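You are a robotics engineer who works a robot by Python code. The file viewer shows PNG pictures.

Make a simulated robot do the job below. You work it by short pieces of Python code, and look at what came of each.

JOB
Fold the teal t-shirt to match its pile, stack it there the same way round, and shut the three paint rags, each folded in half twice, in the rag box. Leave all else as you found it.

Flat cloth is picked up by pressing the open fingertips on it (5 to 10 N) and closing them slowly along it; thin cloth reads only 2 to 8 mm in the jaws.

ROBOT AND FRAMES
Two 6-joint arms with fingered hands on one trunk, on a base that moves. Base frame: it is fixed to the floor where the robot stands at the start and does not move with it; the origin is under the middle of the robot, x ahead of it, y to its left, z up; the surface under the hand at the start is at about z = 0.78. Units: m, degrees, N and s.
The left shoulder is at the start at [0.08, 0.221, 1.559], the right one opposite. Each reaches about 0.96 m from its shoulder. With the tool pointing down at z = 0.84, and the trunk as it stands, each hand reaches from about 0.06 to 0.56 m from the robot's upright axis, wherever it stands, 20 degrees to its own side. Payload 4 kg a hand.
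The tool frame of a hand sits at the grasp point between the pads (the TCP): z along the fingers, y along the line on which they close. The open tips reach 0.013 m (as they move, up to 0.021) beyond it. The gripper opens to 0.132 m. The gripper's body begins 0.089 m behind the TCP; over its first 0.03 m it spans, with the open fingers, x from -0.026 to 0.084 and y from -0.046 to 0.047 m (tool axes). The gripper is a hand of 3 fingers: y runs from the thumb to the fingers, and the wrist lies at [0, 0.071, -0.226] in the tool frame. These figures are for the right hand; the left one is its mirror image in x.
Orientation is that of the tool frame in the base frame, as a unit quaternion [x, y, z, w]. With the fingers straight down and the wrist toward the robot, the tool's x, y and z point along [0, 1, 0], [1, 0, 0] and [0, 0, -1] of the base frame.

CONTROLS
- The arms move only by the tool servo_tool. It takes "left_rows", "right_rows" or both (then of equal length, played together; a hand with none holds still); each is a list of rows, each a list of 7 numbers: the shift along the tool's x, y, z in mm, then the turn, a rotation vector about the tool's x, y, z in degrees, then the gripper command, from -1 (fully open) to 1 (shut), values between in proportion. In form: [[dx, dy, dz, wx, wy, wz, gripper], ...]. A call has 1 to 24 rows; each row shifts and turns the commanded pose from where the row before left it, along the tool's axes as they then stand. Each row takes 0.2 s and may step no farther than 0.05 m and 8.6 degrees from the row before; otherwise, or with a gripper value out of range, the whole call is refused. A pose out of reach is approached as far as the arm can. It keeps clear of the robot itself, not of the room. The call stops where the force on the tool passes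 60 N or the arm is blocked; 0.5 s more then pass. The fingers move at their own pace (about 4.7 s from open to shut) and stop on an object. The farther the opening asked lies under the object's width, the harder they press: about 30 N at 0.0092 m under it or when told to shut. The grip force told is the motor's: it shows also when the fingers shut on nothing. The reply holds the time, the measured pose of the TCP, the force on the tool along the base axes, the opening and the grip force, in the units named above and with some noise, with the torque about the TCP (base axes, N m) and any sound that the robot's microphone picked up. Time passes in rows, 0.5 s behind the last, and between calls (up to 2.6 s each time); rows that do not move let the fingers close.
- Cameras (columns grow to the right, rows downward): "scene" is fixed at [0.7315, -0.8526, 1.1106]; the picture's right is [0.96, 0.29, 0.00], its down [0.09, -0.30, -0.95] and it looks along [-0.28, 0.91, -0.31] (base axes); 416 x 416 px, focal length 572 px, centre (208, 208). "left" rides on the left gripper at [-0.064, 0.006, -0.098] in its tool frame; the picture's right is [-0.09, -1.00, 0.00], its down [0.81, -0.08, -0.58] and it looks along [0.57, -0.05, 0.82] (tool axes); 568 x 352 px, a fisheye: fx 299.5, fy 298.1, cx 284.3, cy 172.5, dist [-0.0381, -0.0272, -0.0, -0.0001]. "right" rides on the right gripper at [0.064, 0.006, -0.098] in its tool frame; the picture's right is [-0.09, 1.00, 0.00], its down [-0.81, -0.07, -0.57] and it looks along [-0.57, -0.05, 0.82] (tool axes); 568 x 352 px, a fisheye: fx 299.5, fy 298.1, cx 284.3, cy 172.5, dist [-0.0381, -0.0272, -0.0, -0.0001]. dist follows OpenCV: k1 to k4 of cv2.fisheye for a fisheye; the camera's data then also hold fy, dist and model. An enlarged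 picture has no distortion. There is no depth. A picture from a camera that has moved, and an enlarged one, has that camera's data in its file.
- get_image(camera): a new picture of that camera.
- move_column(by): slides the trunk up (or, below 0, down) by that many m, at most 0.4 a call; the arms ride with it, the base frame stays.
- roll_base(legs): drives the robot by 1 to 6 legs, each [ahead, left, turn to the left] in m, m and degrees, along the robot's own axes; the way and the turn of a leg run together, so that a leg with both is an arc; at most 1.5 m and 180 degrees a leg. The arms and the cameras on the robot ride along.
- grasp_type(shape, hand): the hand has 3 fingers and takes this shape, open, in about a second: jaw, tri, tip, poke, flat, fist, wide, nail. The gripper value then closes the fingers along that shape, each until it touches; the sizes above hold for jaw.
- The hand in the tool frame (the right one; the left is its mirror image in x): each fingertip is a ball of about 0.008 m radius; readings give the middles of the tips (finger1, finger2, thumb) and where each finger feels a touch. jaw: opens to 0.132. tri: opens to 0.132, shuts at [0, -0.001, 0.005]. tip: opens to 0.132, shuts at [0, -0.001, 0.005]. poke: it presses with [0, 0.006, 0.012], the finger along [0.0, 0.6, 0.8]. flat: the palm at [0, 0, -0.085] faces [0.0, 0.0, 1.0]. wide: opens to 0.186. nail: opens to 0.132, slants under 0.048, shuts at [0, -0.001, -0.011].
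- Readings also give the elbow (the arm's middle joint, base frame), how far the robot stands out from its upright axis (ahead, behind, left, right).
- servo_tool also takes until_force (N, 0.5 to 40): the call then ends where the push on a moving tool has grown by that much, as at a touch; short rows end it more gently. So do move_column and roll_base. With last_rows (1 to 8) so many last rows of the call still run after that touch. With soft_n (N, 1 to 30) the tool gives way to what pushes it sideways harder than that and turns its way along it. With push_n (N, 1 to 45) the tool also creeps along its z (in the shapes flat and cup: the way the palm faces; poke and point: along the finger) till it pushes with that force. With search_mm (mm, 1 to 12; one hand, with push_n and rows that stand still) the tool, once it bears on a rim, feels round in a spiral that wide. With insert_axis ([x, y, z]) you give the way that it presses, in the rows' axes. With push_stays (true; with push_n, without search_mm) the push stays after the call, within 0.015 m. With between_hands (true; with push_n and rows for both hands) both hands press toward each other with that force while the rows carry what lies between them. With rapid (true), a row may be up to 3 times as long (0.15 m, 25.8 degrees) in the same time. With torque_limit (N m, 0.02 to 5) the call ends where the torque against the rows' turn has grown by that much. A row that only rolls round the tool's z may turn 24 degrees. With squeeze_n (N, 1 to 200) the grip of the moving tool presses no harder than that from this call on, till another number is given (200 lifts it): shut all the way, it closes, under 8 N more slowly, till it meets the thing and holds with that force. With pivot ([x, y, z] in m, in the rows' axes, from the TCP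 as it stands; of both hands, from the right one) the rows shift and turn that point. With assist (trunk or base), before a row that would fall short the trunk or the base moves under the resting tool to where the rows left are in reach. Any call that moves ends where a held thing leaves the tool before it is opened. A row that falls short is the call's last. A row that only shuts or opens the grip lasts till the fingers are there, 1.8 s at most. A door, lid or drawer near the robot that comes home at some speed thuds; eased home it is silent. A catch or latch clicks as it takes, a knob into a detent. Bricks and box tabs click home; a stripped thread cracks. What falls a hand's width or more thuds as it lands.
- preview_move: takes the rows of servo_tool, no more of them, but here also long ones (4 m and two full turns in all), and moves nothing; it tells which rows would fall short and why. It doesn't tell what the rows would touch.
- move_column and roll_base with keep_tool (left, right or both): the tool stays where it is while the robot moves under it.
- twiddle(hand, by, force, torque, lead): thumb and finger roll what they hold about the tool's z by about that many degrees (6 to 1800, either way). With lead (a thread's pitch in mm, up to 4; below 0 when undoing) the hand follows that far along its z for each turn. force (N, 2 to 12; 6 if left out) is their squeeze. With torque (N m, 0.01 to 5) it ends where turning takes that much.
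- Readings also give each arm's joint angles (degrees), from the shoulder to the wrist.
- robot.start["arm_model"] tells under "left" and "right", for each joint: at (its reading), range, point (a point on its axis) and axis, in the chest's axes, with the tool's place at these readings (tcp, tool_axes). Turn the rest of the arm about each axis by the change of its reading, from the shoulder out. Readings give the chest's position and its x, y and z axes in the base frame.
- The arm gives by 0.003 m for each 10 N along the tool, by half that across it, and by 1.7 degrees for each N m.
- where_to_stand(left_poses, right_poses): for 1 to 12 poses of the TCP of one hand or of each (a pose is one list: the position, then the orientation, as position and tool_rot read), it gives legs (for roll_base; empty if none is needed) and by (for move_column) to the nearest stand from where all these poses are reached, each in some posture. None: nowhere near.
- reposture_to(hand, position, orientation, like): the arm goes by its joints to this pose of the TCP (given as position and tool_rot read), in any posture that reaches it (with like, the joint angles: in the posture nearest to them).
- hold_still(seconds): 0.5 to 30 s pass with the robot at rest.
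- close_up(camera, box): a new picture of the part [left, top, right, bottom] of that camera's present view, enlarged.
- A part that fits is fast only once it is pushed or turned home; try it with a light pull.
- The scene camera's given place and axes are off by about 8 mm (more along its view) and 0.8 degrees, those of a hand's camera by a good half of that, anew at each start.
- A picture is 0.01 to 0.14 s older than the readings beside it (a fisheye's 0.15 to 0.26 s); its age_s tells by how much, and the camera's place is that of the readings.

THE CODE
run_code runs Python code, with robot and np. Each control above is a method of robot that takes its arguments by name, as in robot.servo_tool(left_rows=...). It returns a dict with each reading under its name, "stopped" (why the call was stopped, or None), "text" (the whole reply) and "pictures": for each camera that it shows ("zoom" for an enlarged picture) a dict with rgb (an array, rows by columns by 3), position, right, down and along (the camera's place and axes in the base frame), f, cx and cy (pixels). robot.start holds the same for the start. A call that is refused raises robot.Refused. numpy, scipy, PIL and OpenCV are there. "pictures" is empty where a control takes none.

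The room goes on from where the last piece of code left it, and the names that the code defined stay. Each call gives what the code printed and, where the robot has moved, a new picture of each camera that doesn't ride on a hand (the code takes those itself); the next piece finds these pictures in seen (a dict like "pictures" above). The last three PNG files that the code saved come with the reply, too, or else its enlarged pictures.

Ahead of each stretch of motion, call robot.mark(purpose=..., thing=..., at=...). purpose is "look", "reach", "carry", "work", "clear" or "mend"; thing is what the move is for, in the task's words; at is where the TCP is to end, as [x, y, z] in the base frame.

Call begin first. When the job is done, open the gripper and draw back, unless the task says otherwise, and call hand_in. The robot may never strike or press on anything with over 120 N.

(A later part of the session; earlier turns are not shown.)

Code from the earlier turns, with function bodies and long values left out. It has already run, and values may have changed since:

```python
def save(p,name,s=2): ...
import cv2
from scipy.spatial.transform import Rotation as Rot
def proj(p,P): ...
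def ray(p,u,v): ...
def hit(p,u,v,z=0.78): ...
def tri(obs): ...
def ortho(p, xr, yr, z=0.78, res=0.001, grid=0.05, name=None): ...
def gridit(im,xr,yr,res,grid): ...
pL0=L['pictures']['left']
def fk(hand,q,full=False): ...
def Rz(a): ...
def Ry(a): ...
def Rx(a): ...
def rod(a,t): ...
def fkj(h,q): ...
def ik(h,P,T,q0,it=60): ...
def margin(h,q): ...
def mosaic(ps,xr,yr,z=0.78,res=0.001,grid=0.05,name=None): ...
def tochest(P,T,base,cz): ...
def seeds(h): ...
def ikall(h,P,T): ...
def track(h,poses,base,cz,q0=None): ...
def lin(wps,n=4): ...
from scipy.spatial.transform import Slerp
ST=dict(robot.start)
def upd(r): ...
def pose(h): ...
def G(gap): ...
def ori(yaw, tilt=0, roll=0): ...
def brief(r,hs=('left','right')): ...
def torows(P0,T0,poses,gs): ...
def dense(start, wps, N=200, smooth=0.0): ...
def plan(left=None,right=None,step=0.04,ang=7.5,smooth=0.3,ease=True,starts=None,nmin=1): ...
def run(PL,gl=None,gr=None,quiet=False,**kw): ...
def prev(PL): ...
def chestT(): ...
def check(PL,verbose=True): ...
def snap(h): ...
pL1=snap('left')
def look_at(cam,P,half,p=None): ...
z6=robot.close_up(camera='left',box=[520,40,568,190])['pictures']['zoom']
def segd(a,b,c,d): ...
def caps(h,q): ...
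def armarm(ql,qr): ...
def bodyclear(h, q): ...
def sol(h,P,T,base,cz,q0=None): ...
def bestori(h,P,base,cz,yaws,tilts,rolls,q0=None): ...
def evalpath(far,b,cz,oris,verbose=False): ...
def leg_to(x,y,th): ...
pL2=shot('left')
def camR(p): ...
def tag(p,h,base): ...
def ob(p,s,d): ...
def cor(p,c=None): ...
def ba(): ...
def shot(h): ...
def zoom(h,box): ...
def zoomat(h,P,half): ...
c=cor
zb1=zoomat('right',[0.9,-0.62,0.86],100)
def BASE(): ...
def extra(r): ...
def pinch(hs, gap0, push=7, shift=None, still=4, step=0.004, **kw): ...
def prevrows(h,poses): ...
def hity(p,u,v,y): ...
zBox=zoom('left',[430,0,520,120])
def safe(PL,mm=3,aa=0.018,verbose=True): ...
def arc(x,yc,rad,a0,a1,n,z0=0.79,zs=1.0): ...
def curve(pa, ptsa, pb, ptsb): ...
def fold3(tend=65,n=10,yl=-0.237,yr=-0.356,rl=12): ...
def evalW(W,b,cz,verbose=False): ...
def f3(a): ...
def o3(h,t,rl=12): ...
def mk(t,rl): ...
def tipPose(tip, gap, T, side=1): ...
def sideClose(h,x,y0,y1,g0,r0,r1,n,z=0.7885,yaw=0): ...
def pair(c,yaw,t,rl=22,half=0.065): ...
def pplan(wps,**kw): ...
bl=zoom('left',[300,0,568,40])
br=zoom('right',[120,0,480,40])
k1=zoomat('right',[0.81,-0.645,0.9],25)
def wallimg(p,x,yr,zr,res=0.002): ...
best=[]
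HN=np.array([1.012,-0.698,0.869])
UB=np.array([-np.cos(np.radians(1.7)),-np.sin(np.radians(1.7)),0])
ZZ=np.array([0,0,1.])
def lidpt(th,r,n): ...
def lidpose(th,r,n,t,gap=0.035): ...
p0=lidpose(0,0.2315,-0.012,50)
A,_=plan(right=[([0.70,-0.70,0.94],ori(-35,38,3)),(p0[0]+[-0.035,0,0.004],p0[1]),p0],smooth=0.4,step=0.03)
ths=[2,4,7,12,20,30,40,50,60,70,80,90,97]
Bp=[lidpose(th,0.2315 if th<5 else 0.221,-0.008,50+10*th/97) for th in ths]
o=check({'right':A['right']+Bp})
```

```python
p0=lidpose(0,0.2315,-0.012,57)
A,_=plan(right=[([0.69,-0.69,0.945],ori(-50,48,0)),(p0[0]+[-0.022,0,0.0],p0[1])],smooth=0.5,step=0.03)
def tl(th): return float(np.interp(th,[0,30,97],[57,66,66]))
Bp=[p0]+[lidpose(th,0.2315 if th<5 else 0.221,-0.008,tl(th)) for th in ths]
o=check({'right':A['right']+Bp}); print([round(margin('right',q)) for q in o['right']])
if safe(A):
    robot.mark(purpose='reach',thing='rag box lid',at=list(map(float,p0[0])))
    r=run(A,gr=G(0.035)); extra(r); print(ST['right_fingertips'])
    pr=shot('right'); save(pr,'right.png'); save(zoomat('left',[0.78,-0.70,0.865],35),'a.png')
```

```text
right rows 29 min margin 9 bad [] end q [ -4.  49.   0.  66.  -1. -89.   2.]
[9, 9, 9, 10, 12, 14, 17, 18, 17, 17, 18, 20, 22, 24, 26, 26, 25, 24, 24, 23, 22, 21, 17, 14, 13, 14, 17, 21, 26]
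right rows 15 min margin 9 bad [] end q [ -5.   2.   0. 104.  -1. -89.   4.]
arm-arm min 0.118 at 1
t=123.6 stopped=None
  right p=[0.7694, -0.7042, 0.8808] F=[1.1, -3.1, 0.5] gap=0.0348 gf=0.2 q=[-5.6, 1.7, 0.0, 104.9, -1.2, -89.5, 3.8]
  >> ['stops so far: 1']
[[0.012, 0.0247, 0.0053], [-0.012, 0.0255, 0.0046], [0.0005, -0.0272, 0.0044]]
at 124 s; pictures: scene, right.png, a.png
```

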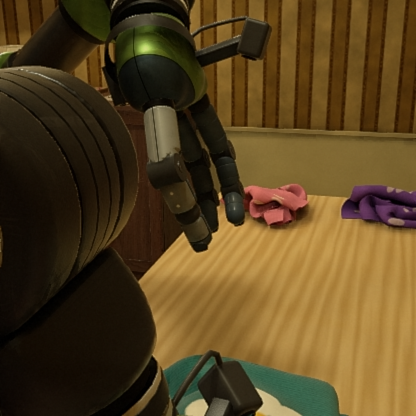

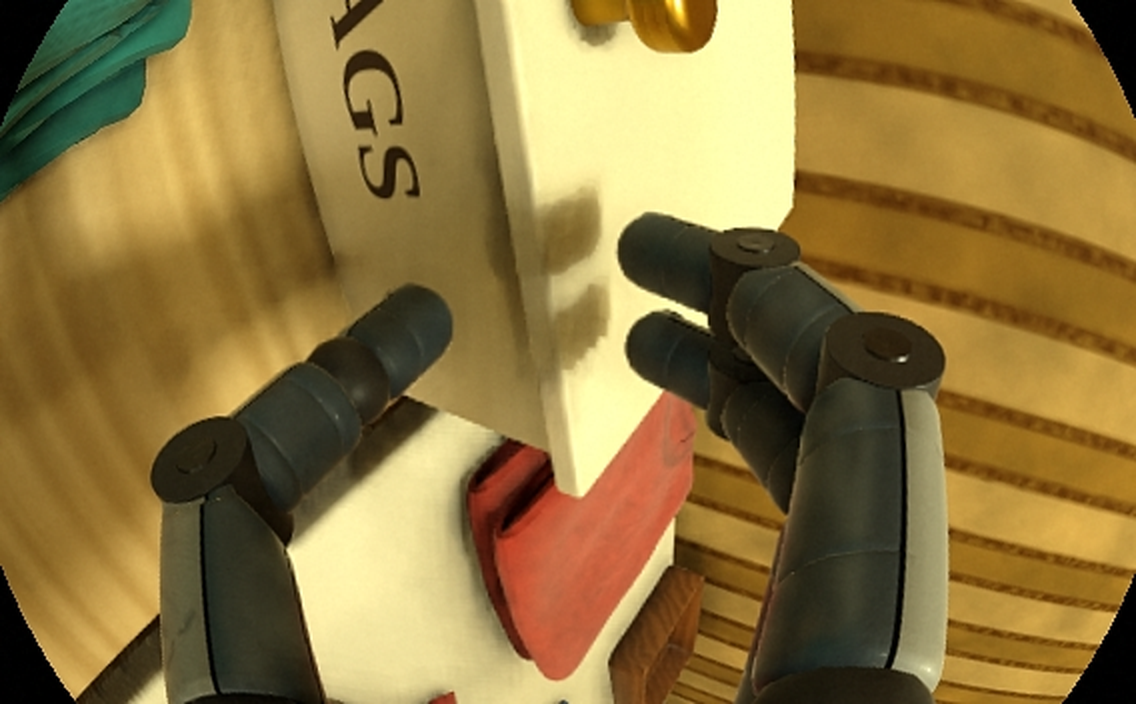

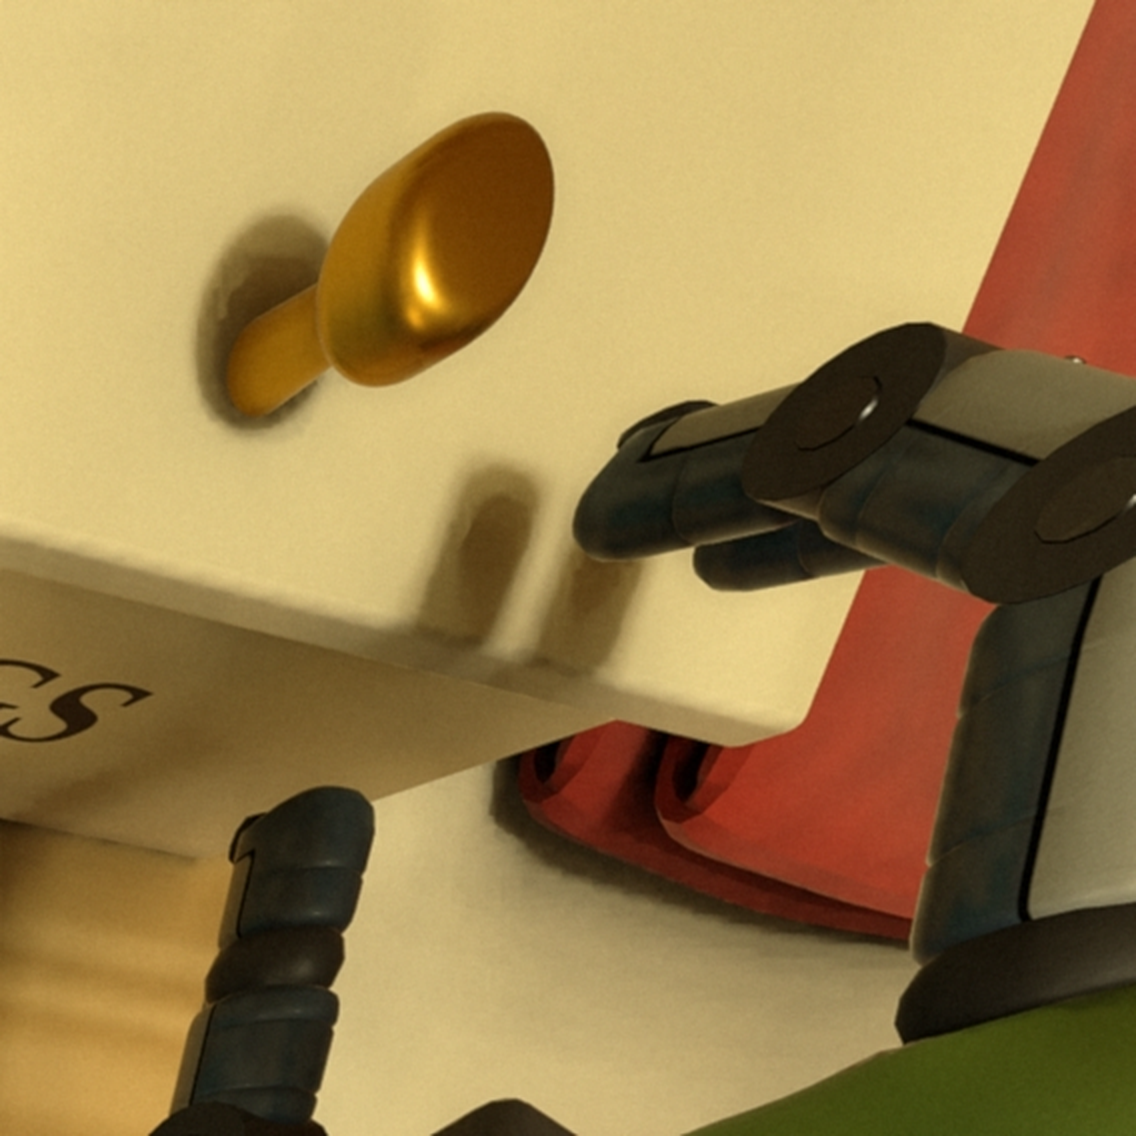

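```python
W=[lidpose(0,0.2298,-0.012,57),lidpose(1.0,0.2298,-0.0065,57),lidpose(4,0.229,-0.0065,58),lidpose(8,0.222,-0.0065,60)]
A,_=plan(right=W,smooth=0.15,step=0.007)
if safe(A):
    robot.mark(purpose='work',thing='rag box lid',at=list(map(float,W[-1][0])))
    r=run(A); extra(r)
    pr=shot('right'); save(pr,'right.png'); save(zoom('left',[330,0,568,60]),'a.png')
```

```text
right rows 10 min margin 24 bad [] end q [ -5.   6.   0. 104.  -1. -90.   3.]
arm-arm min 0.149 at 0
t=126.1 stopped=None
  right p=[0.8006, -0.7044, 0.9176] F=[1.0, -3.2, -0.8] gap=0.0351 gf=0.0 q=[-5.2, 6.0, 0.0, 104.8, -1.1, -91.0, 3.8]
  >> ['stops so far: 1']
at 126 s; pictures: scene, right.png, a.png
```

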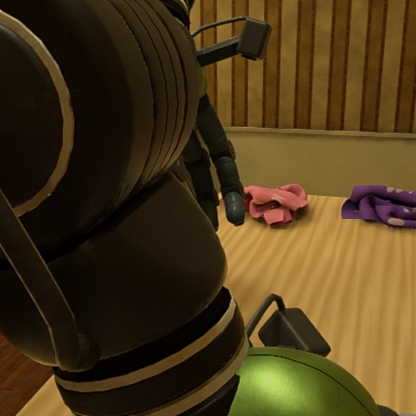

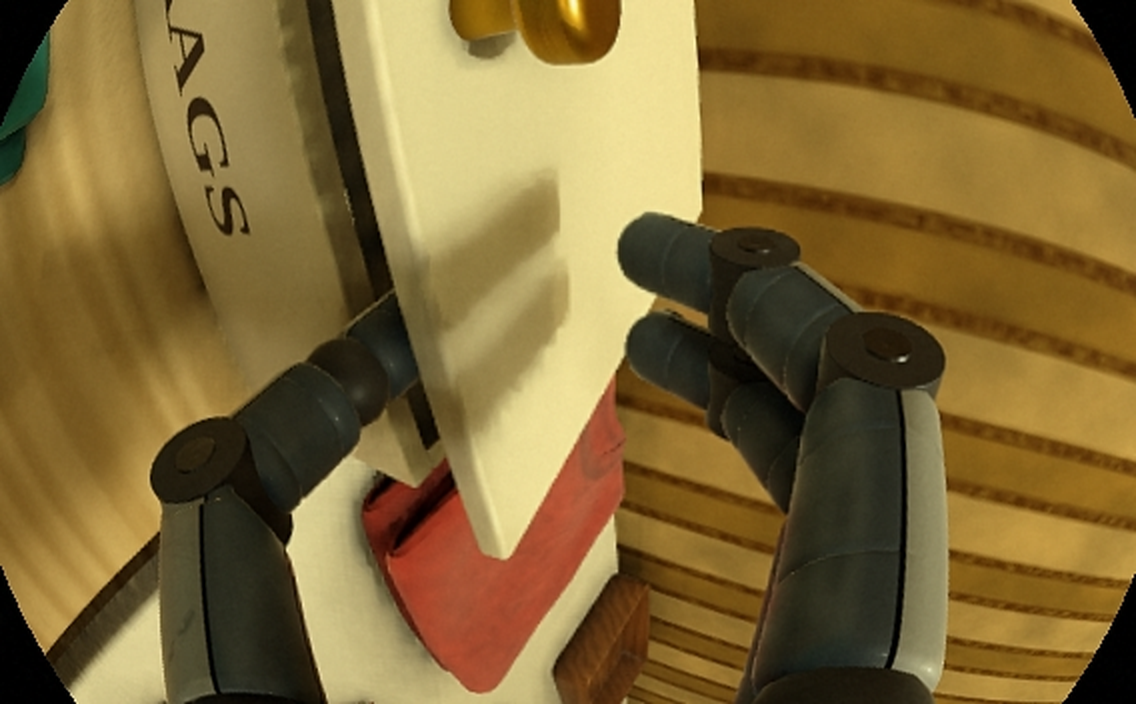

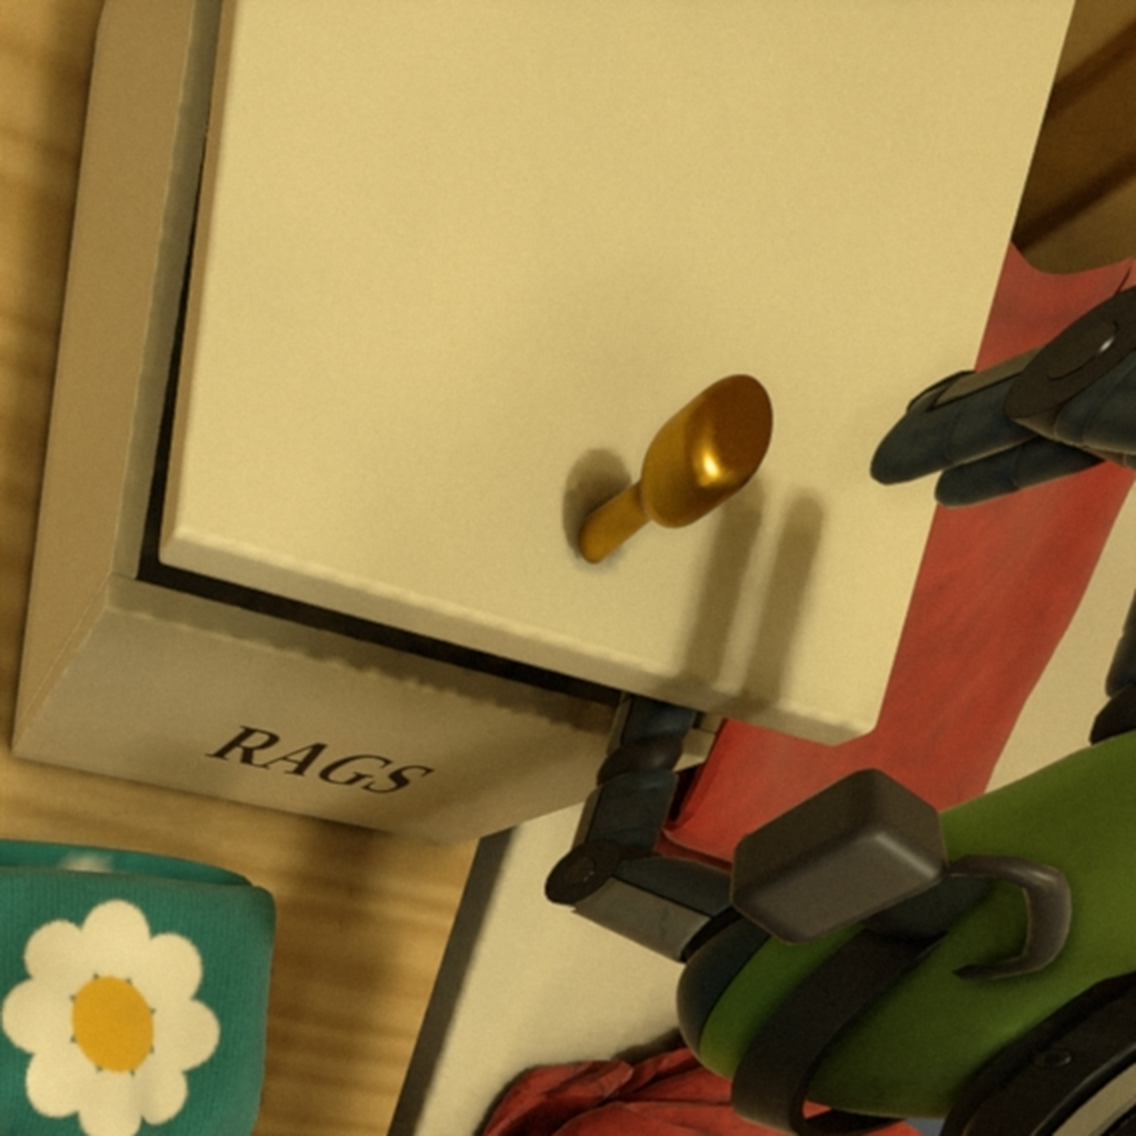

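```python
angs=[10]+list(np.linspace(15,82,13))+[84]
A={'right':[lidpose(th,0.219,-0.0065,tl(th)+1) for th in angs]}
if safe(A):
    robot.mark(purpose='work',thing='rag box lid',at=list(map(float,A['right'][-1][0])))
    r=run(A); extra(r)
    pr=shot('right'); save(pr,'right.png'); zo=zoom('left',[200,0,568,20]); save(zo,'a.png')
```

```text
right rows 15 min margin 15 bad [] end q [ -4.  40.   0.  82.  -1. -95.   2.]
arm-arm min 0.150 at 1
t=129.6 stopped=None
  right p=[0.9879, -0.6978, 1.1114] F=[1.1, -3.3, 0.3] gap=0.0342 gf=0.1 q=[-4.2, 39.5, 0.0, 83.6, -1.3, -95.8, 2.2]
  >> ['stops so far: 1']
at 130 s; pictures: scene, right.png, a.png
```

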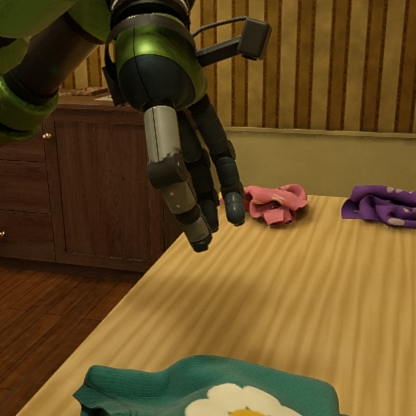

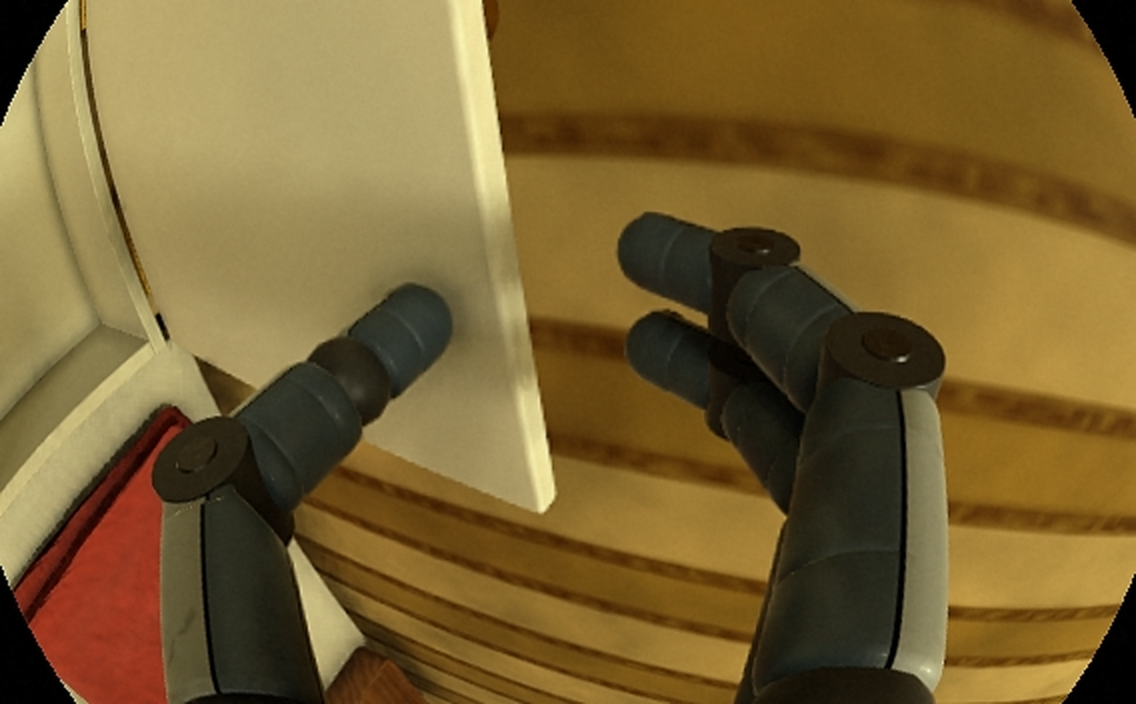

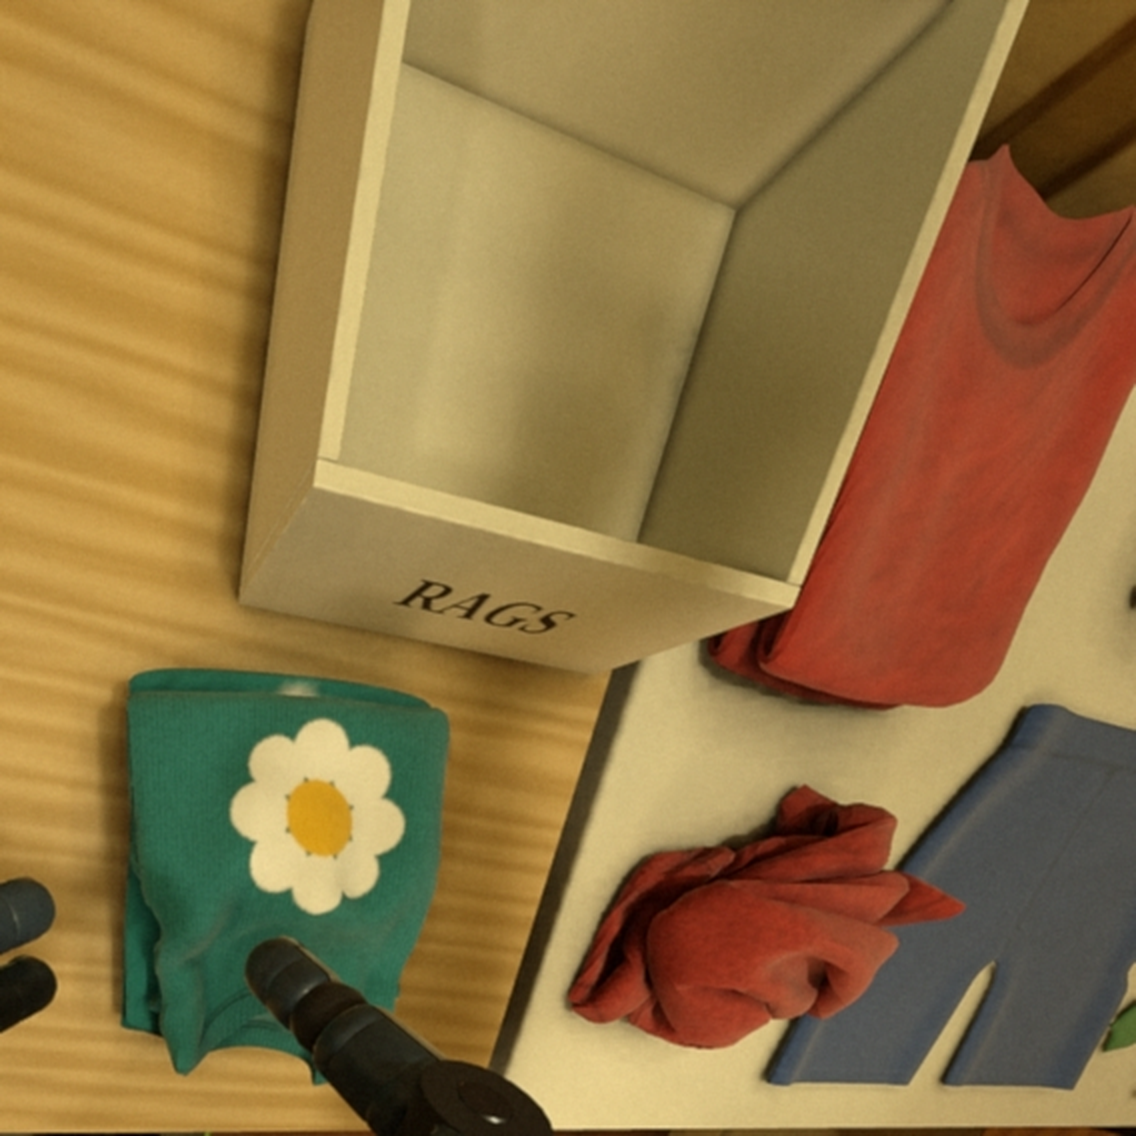

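```python
A={'right':[lidpose(th,0.219,-0.0065,67) for th in np.linspace(85.5,96,8)]}
if safe(A):
    robot.mark(purpose='work',thing='rag box lid',at=list(map(float,A['right'][-1][0])))
    r=run(A,until_force=4); extra(r)
    pr=shot('right'); save(pr,'right.png')
    for th in (92,96,100,104): print(th,proj(pr,lidpt(th,0.233,0.004)+[0.002,-0.066,0])*2)
```

```text
right rows 8 min margin 20 bad [] end q [ -4.  47.   0.  68.  -1. -89.   2.]
arm-arm min 0.163 at 0
t=132.1 stopped=None
  right p=[1.035, -0.6969, 1.113] F=[1.7, -3.6, 0.7] gap=0.034 gf=0.0 q=[-4.0, 46.8, 0.0, 70.0, -1.2, -89.5, 2.1]
  >> ['stops so far: 1']
92 [505.9156 552.693 ]
96 [526.6575 508.321 ]
100 [541.6593 467.6835]
104 [551.547  431.1117]
at 132 s; pictures: scene, right.png
```

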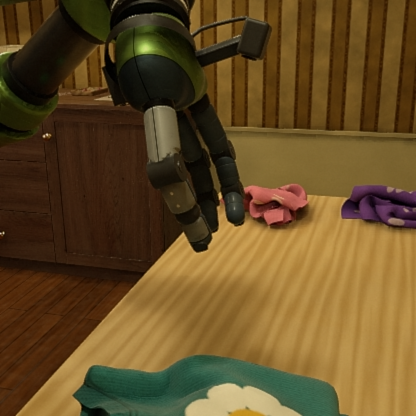

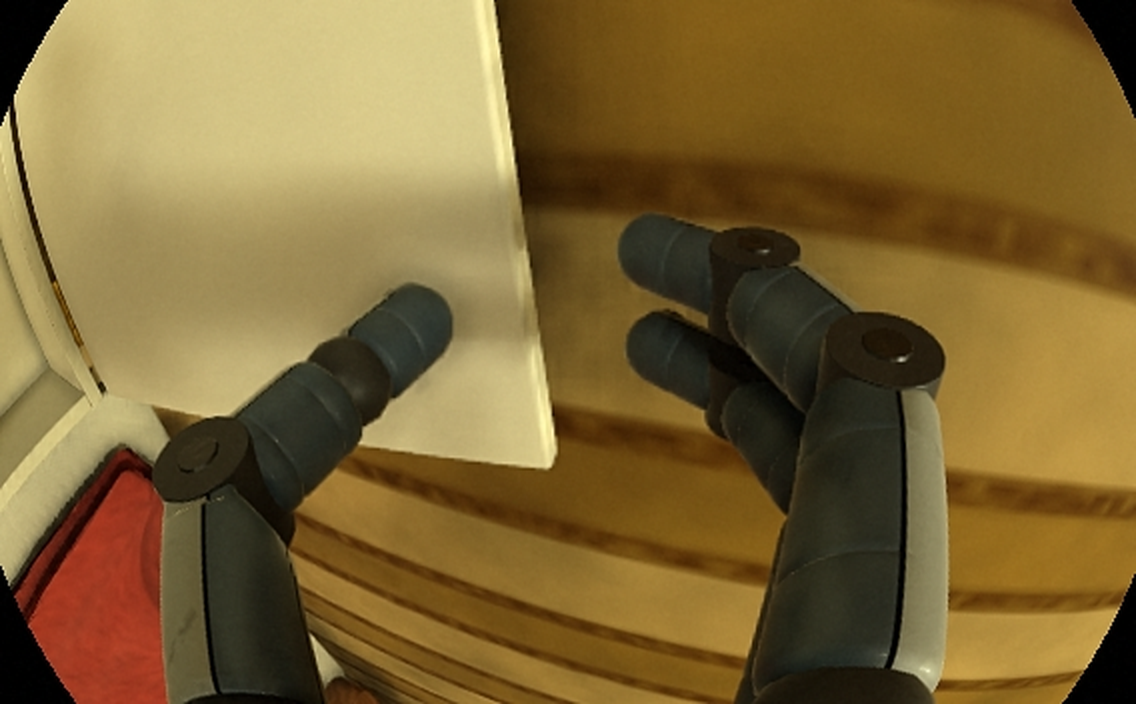

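```python
def bestm(h,P,T,b,cz):
    Pc,Tc=tochest(P,T,b,cz); best=-99; qb=None
    for s in ([0,10,0,90,40,-80,80],[0,30,0,60,70,-50,100],[0,0,0,110,10,-90,20],[20,10,0,90,90,-60,80]):
        q,e=ik(h,Pc,Tc,s,40); m=min(margin(h,q),bodyclear(h,q)*400+5) if e<1e-3 else -e*500
        if m>best: best,qb=m,q
        if m>15: break
    return round(best)
print('S-lay: x rel, z -> margin for yaw -90,-115,-135 (tilt 10)')
for cz in (1.375,1.45):
  for xr_ in (0.35,0.45,0.55,0.65):
    print(cz,xr_,[[bestm('right',[xr_,-0.15,z],ori(y,10),(0,0,0),cz) for y in (-90,-115,-135)] for z in (0.795,0.95,1.12)])
print('box')
for b in ((0.2,-0.2,0),(0.24,-0.25,0),(0.24,-0.32,0),(0.28,-0.25,0),(0.24,-0.40,0)):
    print(b,[[bestm('right',[0.895,-0.69,z],ori(-90,t),b,cz) for t in (5,15,25)] for cz in (1.32,1.375) for z in (0.81,0.98)])
```

```text
S-lay: x rel, z -> margin for yaw -90,-115,-135 (tilt 10)
1.375 0.35 [[15, 9, 11], [6, 3, 1], [-58, -38, -44]]
1.375 0.45 [[25, 37, 32], [5, 16, 14], [-49, -19, -2]]
1.375 0.55 [[27, 43, 43], [8, 22, 30], [-30, 1, 7]]
1.375 0.65 [[32, 47, 46], [13, 27, 33], [-8, 9, 16]]
1.45 0.35 [[17, 12, 13], [15, 11, 11], [-26, -26, -38]]
1.45 0.45 [[35, 40, 34], [15, 25, 23], [-22, 5, 6]]
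1.45 0.55 [[37, 47, 46], [17, 32, 36], [-8, 10, 18]]
1.45 0.65 [[31, 40, 45], [22, 37, 39], [4, 17, 25]]
box
(0.2, -0.2, 0) [[-36, 5, 23], [1, 2, 5], [-29, -16, -13], [8, 7, 10]]
(0.24, -0.25, 0) [[12, 14, 18], [-21, -11, 1], [9, 22, 24], [-6, 1, 6]]
(0.24, -0.32, 0) [[11, 15, 20], [-19, -6, 3], [20, 22, 26], [-4, 3, 8]]
(0.28, -0.25, 0) [[6, 9, 13], [-36, -23, -8], [14, 16, 20], [-21, -9, 2]]
(0.24, -0.4, 0) [[14, 18, 24], [-12, 1, 6], [21, 25, 30], [1, 6, 12]]
at 132 s; pictures: none, as the robot has not moved
```

```python
PL,_=plan(left=[([0.59,-0.38,0.94],ori(97,20,-8)),([0.575,-0.29,0.91],ori(100,20,-5)),([0.56,-0.22,0.90],ori(100,20,0))],
          right=[([0.95,-0.70,1.11],ori(-5,66)),([0.78,-0.69,1.02],ori(-55,50,-3)),([0.66,-0.63,0.95],ori(-100,28,0))],smooth=0.5,step=0.04)
if safe(PL):
    robot.mark(purpose='clear',thing='rag box lid',at=[0.66,-0.63,0.95])
    r=run(PL,gl=G(0.06),gr=G(0.06)); extra(r)
    robot.mark(purpose='reach',thing='pink rag',at=[0.61,0.085,0.975])
    r=upd(robot.move_column(by=0.075)); extra(r); print(ST['chest position'])
    r=upd(robot.roll_base(legs=[leg_to(0.20,-0.22,0)])); brief(r); extra(r); print(ST['robot x, y, heading'])
    pl=shot('left'); pr=shot('right'); save(pl,'left.png'); save(pr,'right.png')
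```

```text
left rows 18 min margin 7 bad [] end q [  32.  -12.    0.  126.   50. -108.   80.]
right rows 18 min margin 9 bad [] end q [ -8.  -5.   0. 126.  34. -82. 106.]
arm-arm min 0.184 at 0
t=136.3 stopped=None
  left p=[0.5596, -0.2197, 0.8996] F=[0.6, -0.4, 0.8] gap=0.0589 gf=0.1 q=[32.9, -11.8, 0.0, 126.3, 50.7, -108.6, 79.3]
  right p=[0.6594, -0.6287, 0.9519] F=[0.8, -1.1, 0.3] gap=0.0598 gf=0.0 q=[-8.9, -5.1, 0.0, 126.9, 33.7, -82.0, 106.8]
  >> ['stops so far: 1']
  >> ['stops so far: 1']
[0.1514, -0.5267, 1.4508]
t=140.1 stopped=None
  left p=[0.6084, 0.0857, 0.9757] F=[0.5, 0.4, 0.4] gap=0.0591 gf=0.0 q=[32.8, -11.9, 0.0, 126.4, 50.7, -108.6, 79.3]
  right p=[0.7087, -0.3233, 1.0264] F=[0.6, -1.1, 0.5] gap=0.0598 gf=0.0 q=[-8.8, -5.1, 0.0, 126.8, 33.8, -82.0, 106.6]
  >> ['stops so far: 1']
[0.1967, -0.2181, 0.5]
at 140 s; pictures: scene, left.png, right.png
```

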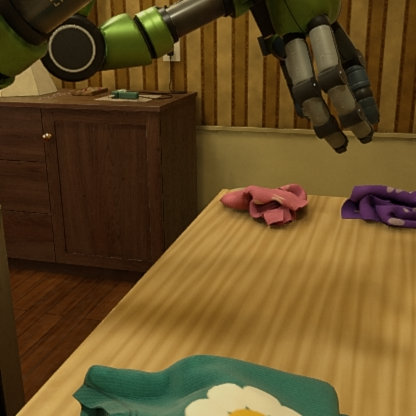

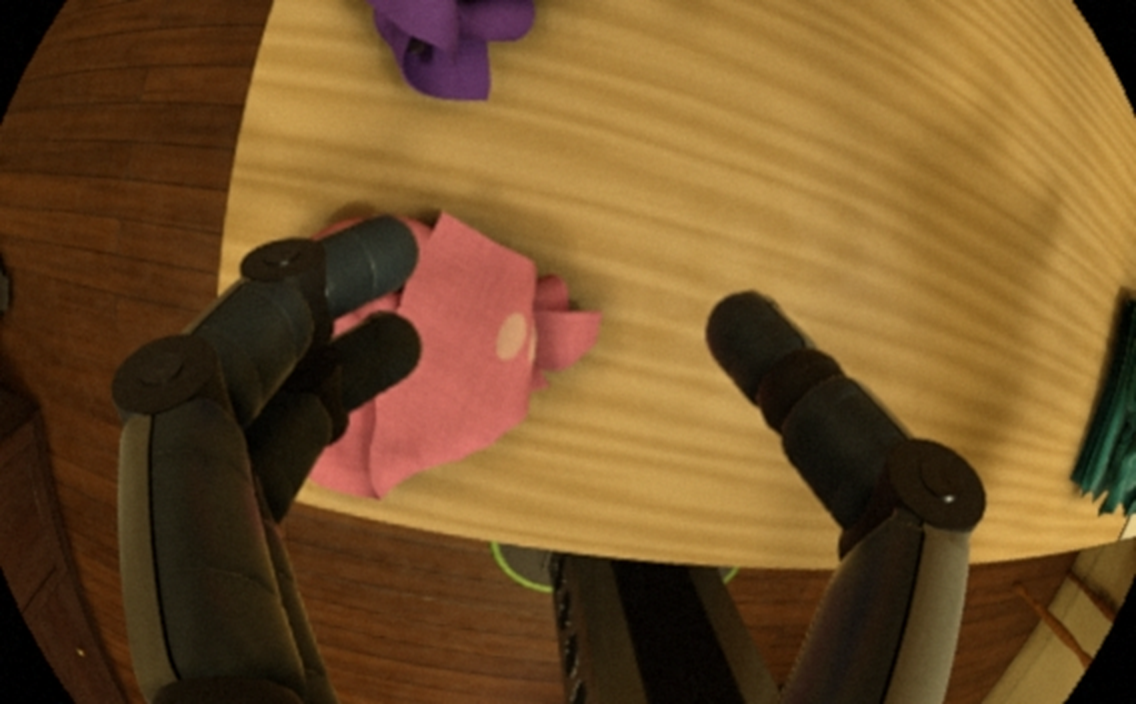

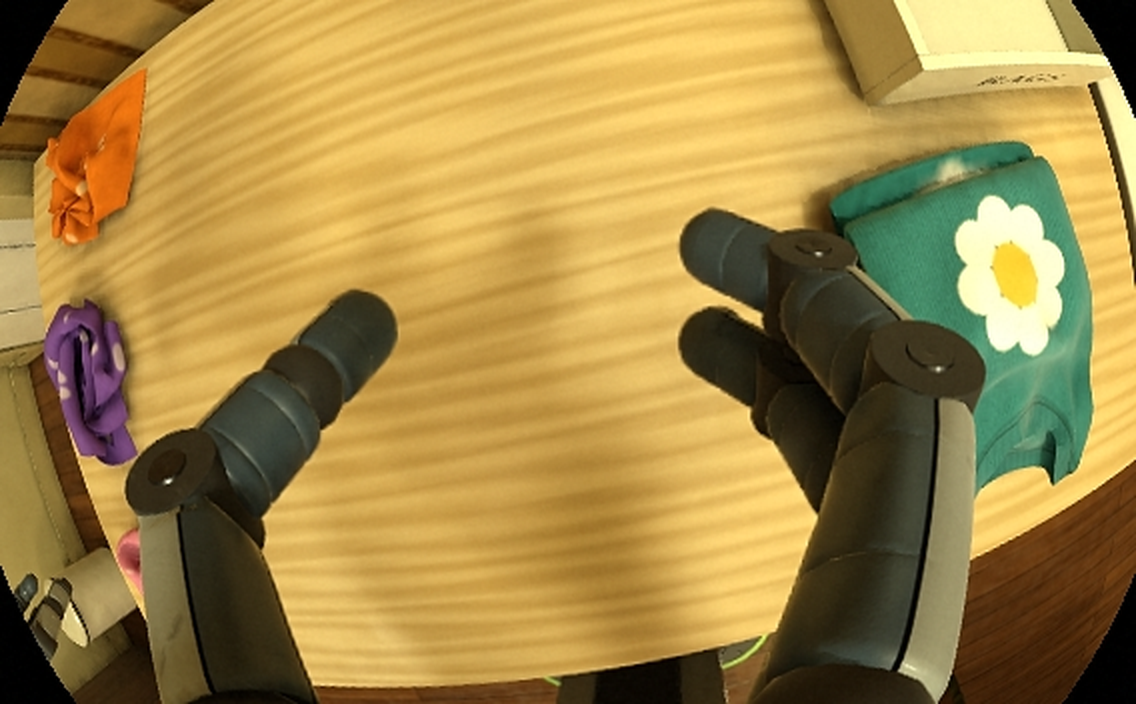

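```python
sp=zoom('scene',[215,165,315,240]); save(sp,'a.png',3); lp=zoom('left',[190,90,320,230]); save(lp,'b.png')
print('A',tri([(pl,443/2,211/2),(c(pL1),543/2,212/2),(c(pL2),562/2,360/2),(c(pL0),437/2,287/2)]))
print('B',tri([(pl,601/2,312/2),(c(pL1),683/2,268/2),(c(pL2),651/2,467/2),(c(pL0),524/2,78/2)]))
```

```text
A (array([0.6123, 0.1339, 0.806 ]), [0.001275955883698958, 0.0008452283486895829, 0.00044933472257478296, 0.00022529987183022885])
B (array([0.581 , 0.0468, 0.7961]), [0.0013413359546183346, 0.0006595692173488507, 0.0012119636967587008, 0.0012960496083490325])
at 140 s; pictures: a.png, b.png
```

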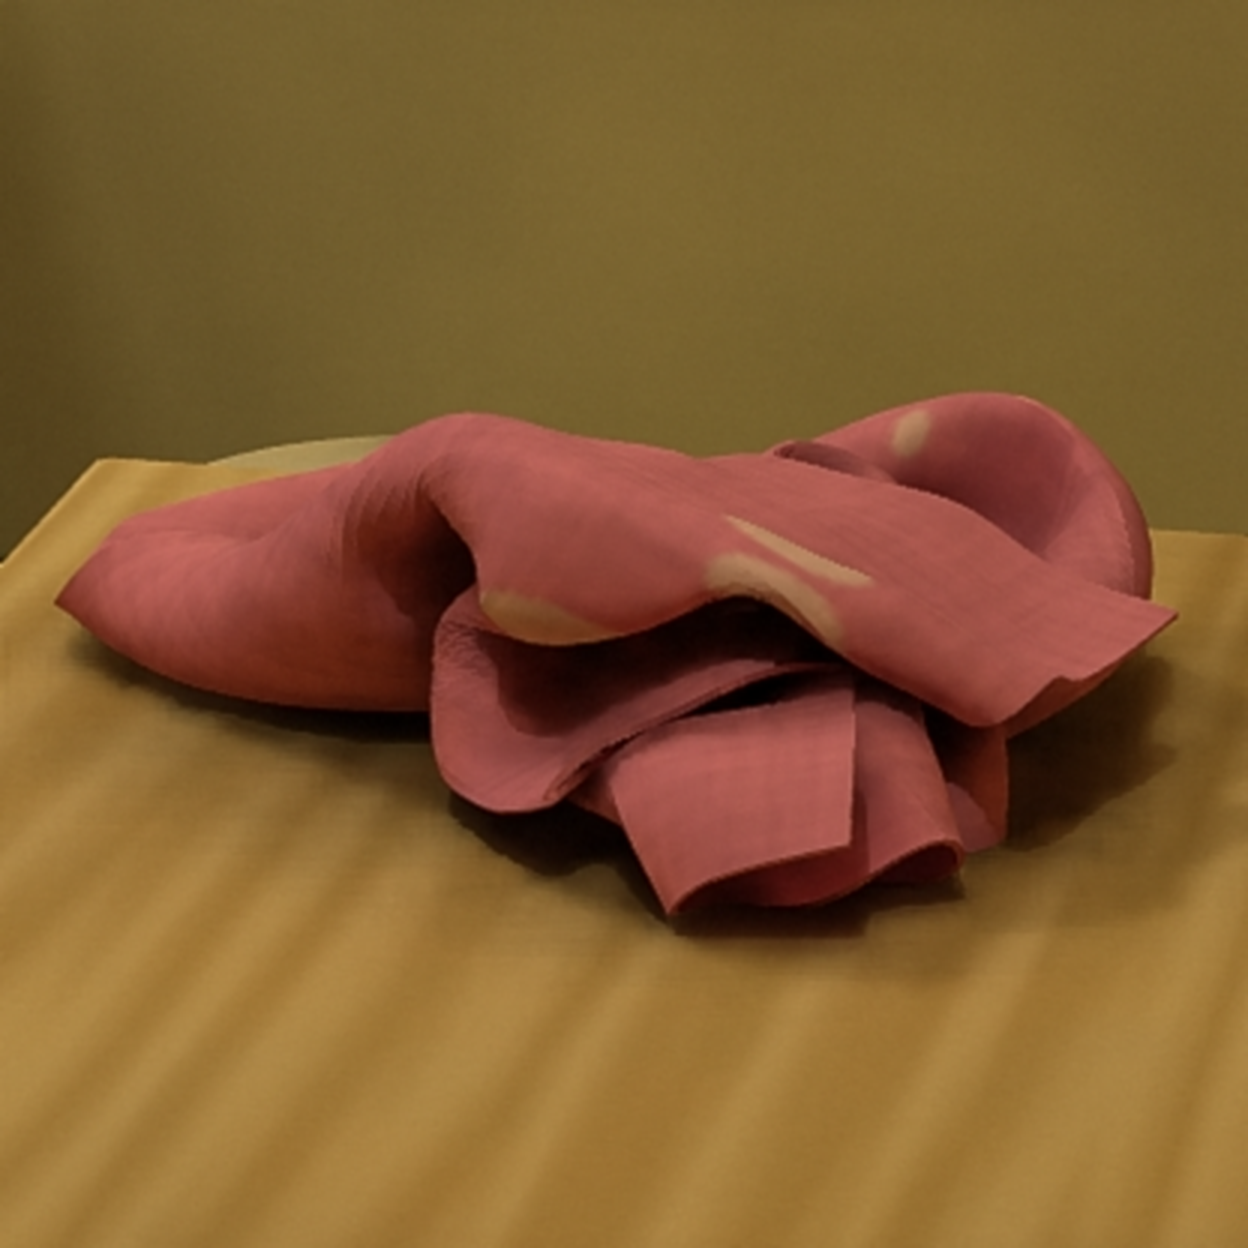

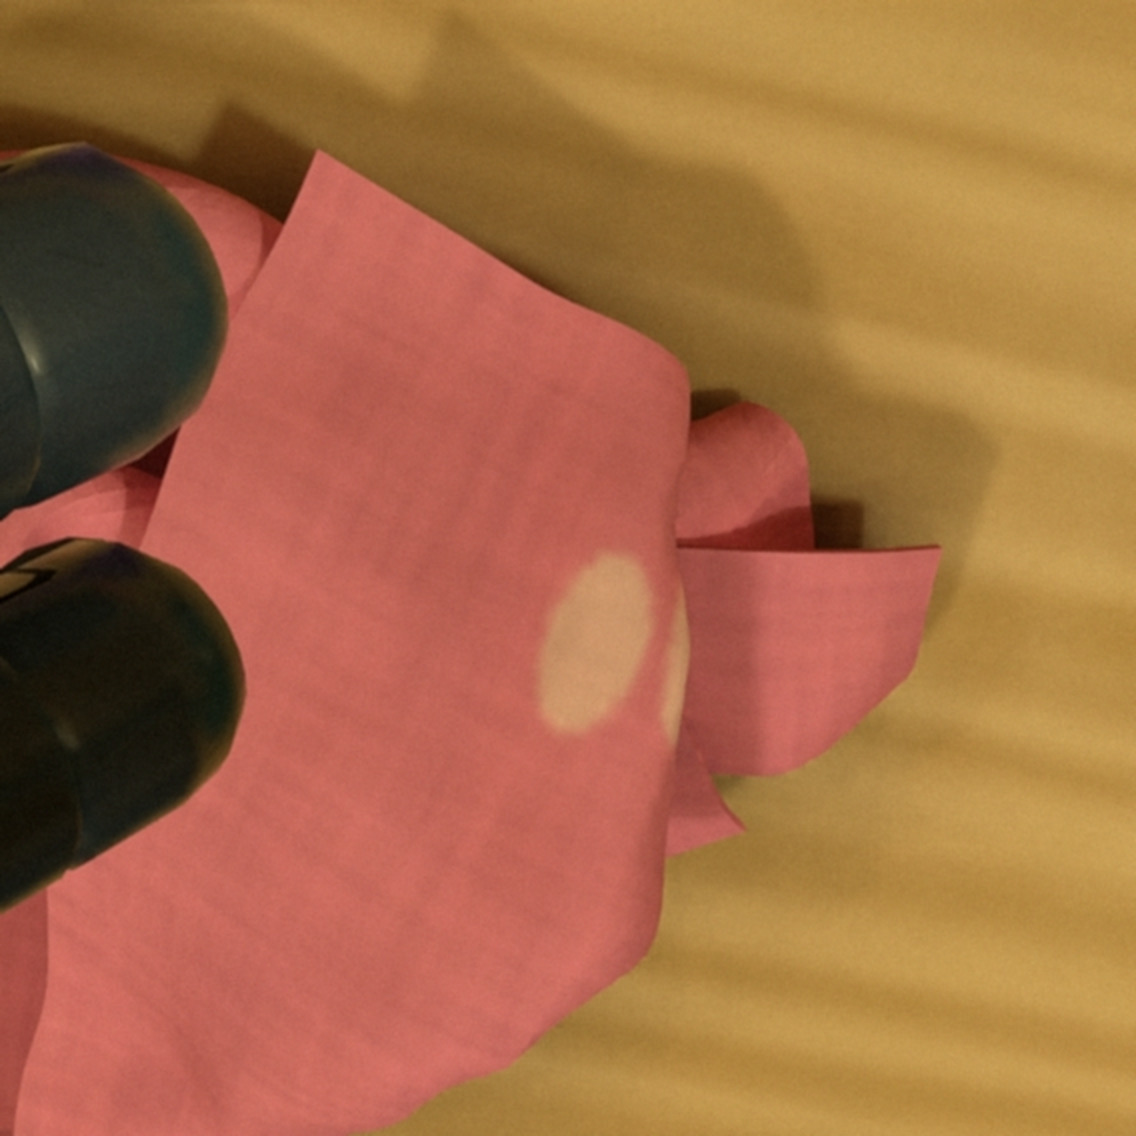

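```python
def edgeClose(tip0,tip1,g0,T0,T1,side,n=None):
    n=n or int(np.ceil(g0/0.005)); sl=Slerp([0,1],Rot.from_matrix([T0,T1])); out=[];gs=[]
    for k in range(n+1):
        u=k/n; g=g0*(1-u)+0.002*u; out.append(tipPose(np.array(tip0)*(1-u)+np.array(tip1)*u,g,sl(u).as_matrix(),side)); gs.append(G(g) if k<n else 1.0)
    return out,gs
def lean(yaw,a): return Rz(yaw)@ori(0,a)   # a>0: thumb side lower
Tg=lean(178,24)
cl,gcl=edgeClose([0.627,0.119,0.7915],[0.603,0.119,0.797],0.032,Tg,Tg,-1)
A,_=plan(left=[(cl[0][0]+[0.012,0,0.05],Tg),cl[0]],smooth=0.4,step=0.025)
print(safe({'left':A['left']+cl[1:]})); o=check({'left':A['left']+cl[1:]},False); print(np.round(o['left'][::2]))
```

```text
left rows 23 min margin 9 bad [] end q [ 18.  -2.   0.  92.   6. -75. 159.]
arm-arm min 0.298 at 3
True
[[  31.  -12.    0.  126.   49. -106.   82.]
 [  28.  -12.    0.  124.   42.  -98.   95.]
 [  24.  -11.    0.  121.   34.  -92.  108.]
 [  21.   -9.    0.  117.   26.  -88.  121.]
 [  19.   -6.    0.  112.   19.  -85.  135.]
 [  18.   -3.    0.  106.   11.  -84.  148.]
 [  17.    1.    0.   99.    5.  -85.  161.]
 [  18.   -0.    0.   92.    6.  -77.  159.]
 [  18.   -1.    0.   91.    6.  -75.  159.]
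 [  18.   -1.    0.   91.    6.  -75.  159.]
 [  18.   -2.    0.   92.    6.  -75.  159.]
 [  18.   -2.    0.   92.    6.  -75.  159.]]
at 140 s; pictures: scene
```

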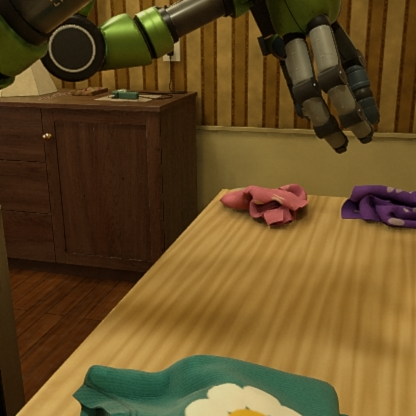

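```python
robot.mark(purpose='reach',thing='pink rag corner',at=list(map(float,cl[-1][0])))
r=run(A,gl=gcl[0]); extra(r); save(zoom('scene',[250,150,350,240]),'b.png')
r=run({'left':cl[1:]+[cl[-1]]*2},gl=gcl[1:]+[1.0]*2); extra(r); print(ST['left_fingertips'])
save(shot('left'),'left.png'); save(zoom('scene',[250,150,350,240]),'a.png')
```

```text
t=143.7 stopped=None
  left p=[0.6076, 0.1222, 0.8043] F=[0.1, 0.5, 2.5] gap=0.0321 gf=0.0 q=[18.4, -1.0, 0.0, 91.5, 6.1, -75.5, 158.5]
  >> ['stops so far: 1']
t=146.0 stopped=None
  left p=[0.5967, 0.119, 0.8036] F=[-0.5, -0.2, 0.3] gap=0.0089 gf=30.2 q=[18.2, -2.7, 0.0, 93.2, 5.5, -75.4, 158.8]
  >> ['stops so far: 1']
[[-0.0119, 0.0062, 0.0024], [0.0121, 0.0054, 0.002], [-0.0001, -0.003, 0.0]]
at 146 s; pictures: scene, b.png, left.png, a.png
```

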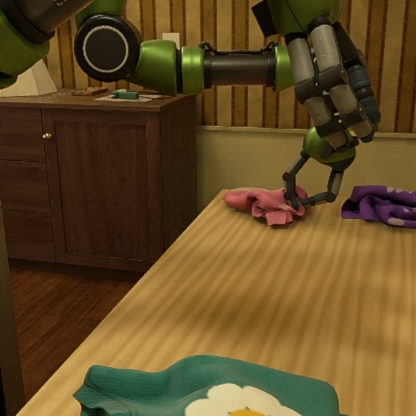

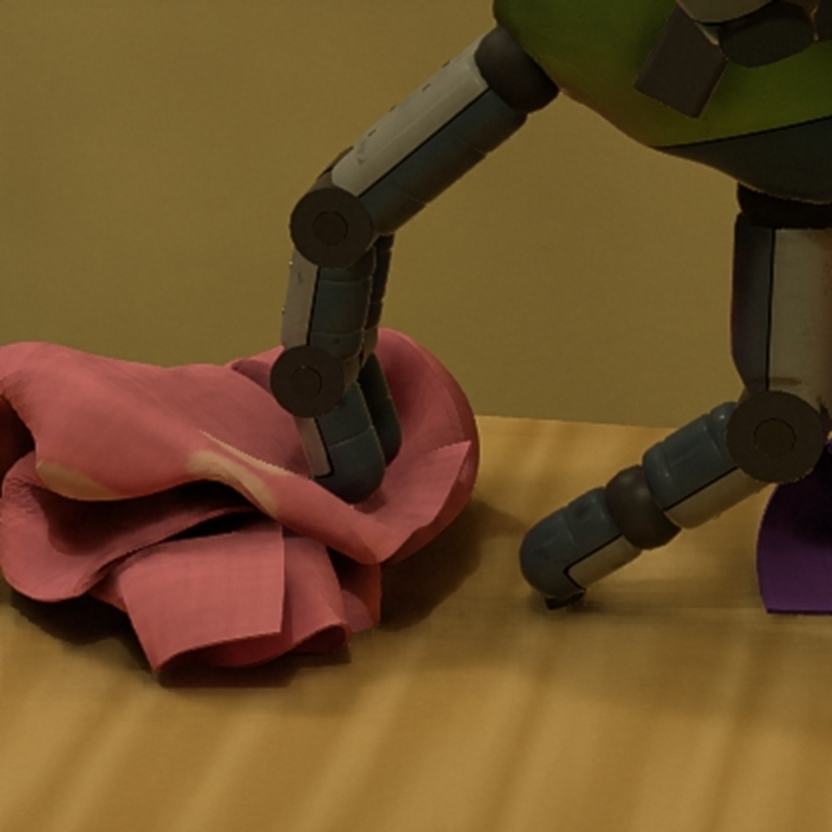

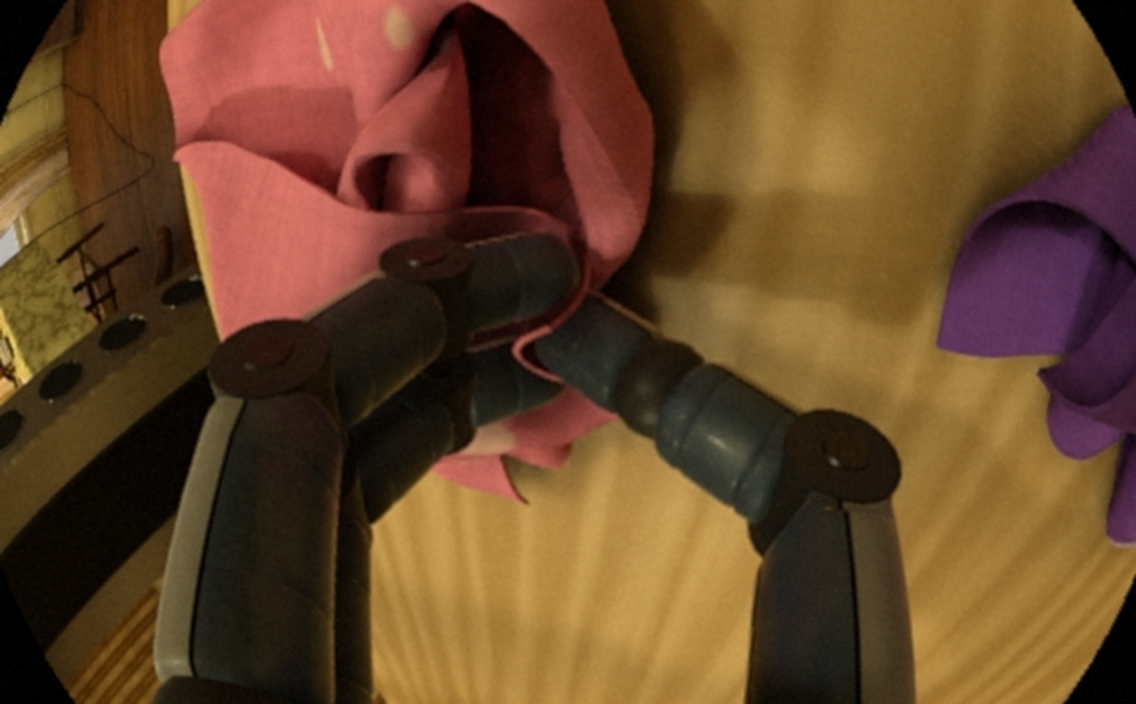

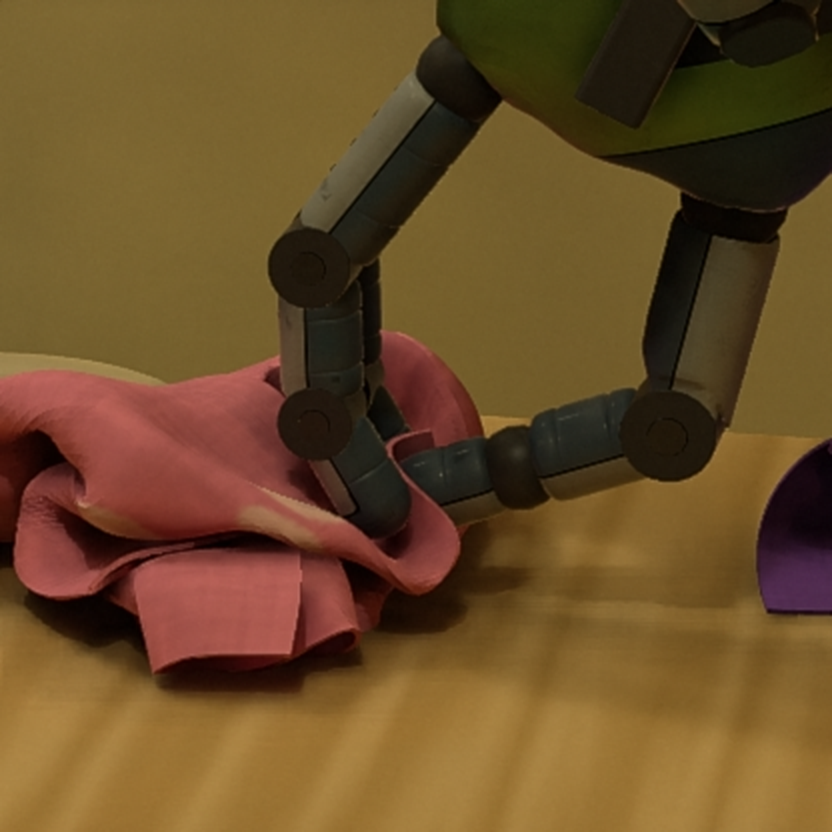

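```python
PL,_=plan(left=[([0.61,0.10,0.93],ori(168,-5)),([0.655,-0.04,1.09],ori(150,25))],smooth=0.5,step=0.025)
if safe(PL):
    robot.mark(purpose='work',thing='pink rag',at=[0.655,-0.04,1.09])
    r=run(PL); extra(r)
    ps=shot('scene'); save(ps,'a.png',3); pl=shot('left'); save(pl,'left.png'); pr=shot('right'); save(pr,'right.png')
```

```text
left rows 15 min margin 2 bad [] end q [ -2. -15.   0. 145.  18. -70. 151.]
arm-arm min 0.174 at 14
NOT SAFE ['every row is in reach'] [0.312 0.311 0.311 0.311 0.309 0.298 0.281 0.265 0.249 0.233 0.218 0.204 0.191 0.179 0.174]
at 146 s; pictures: scene
```

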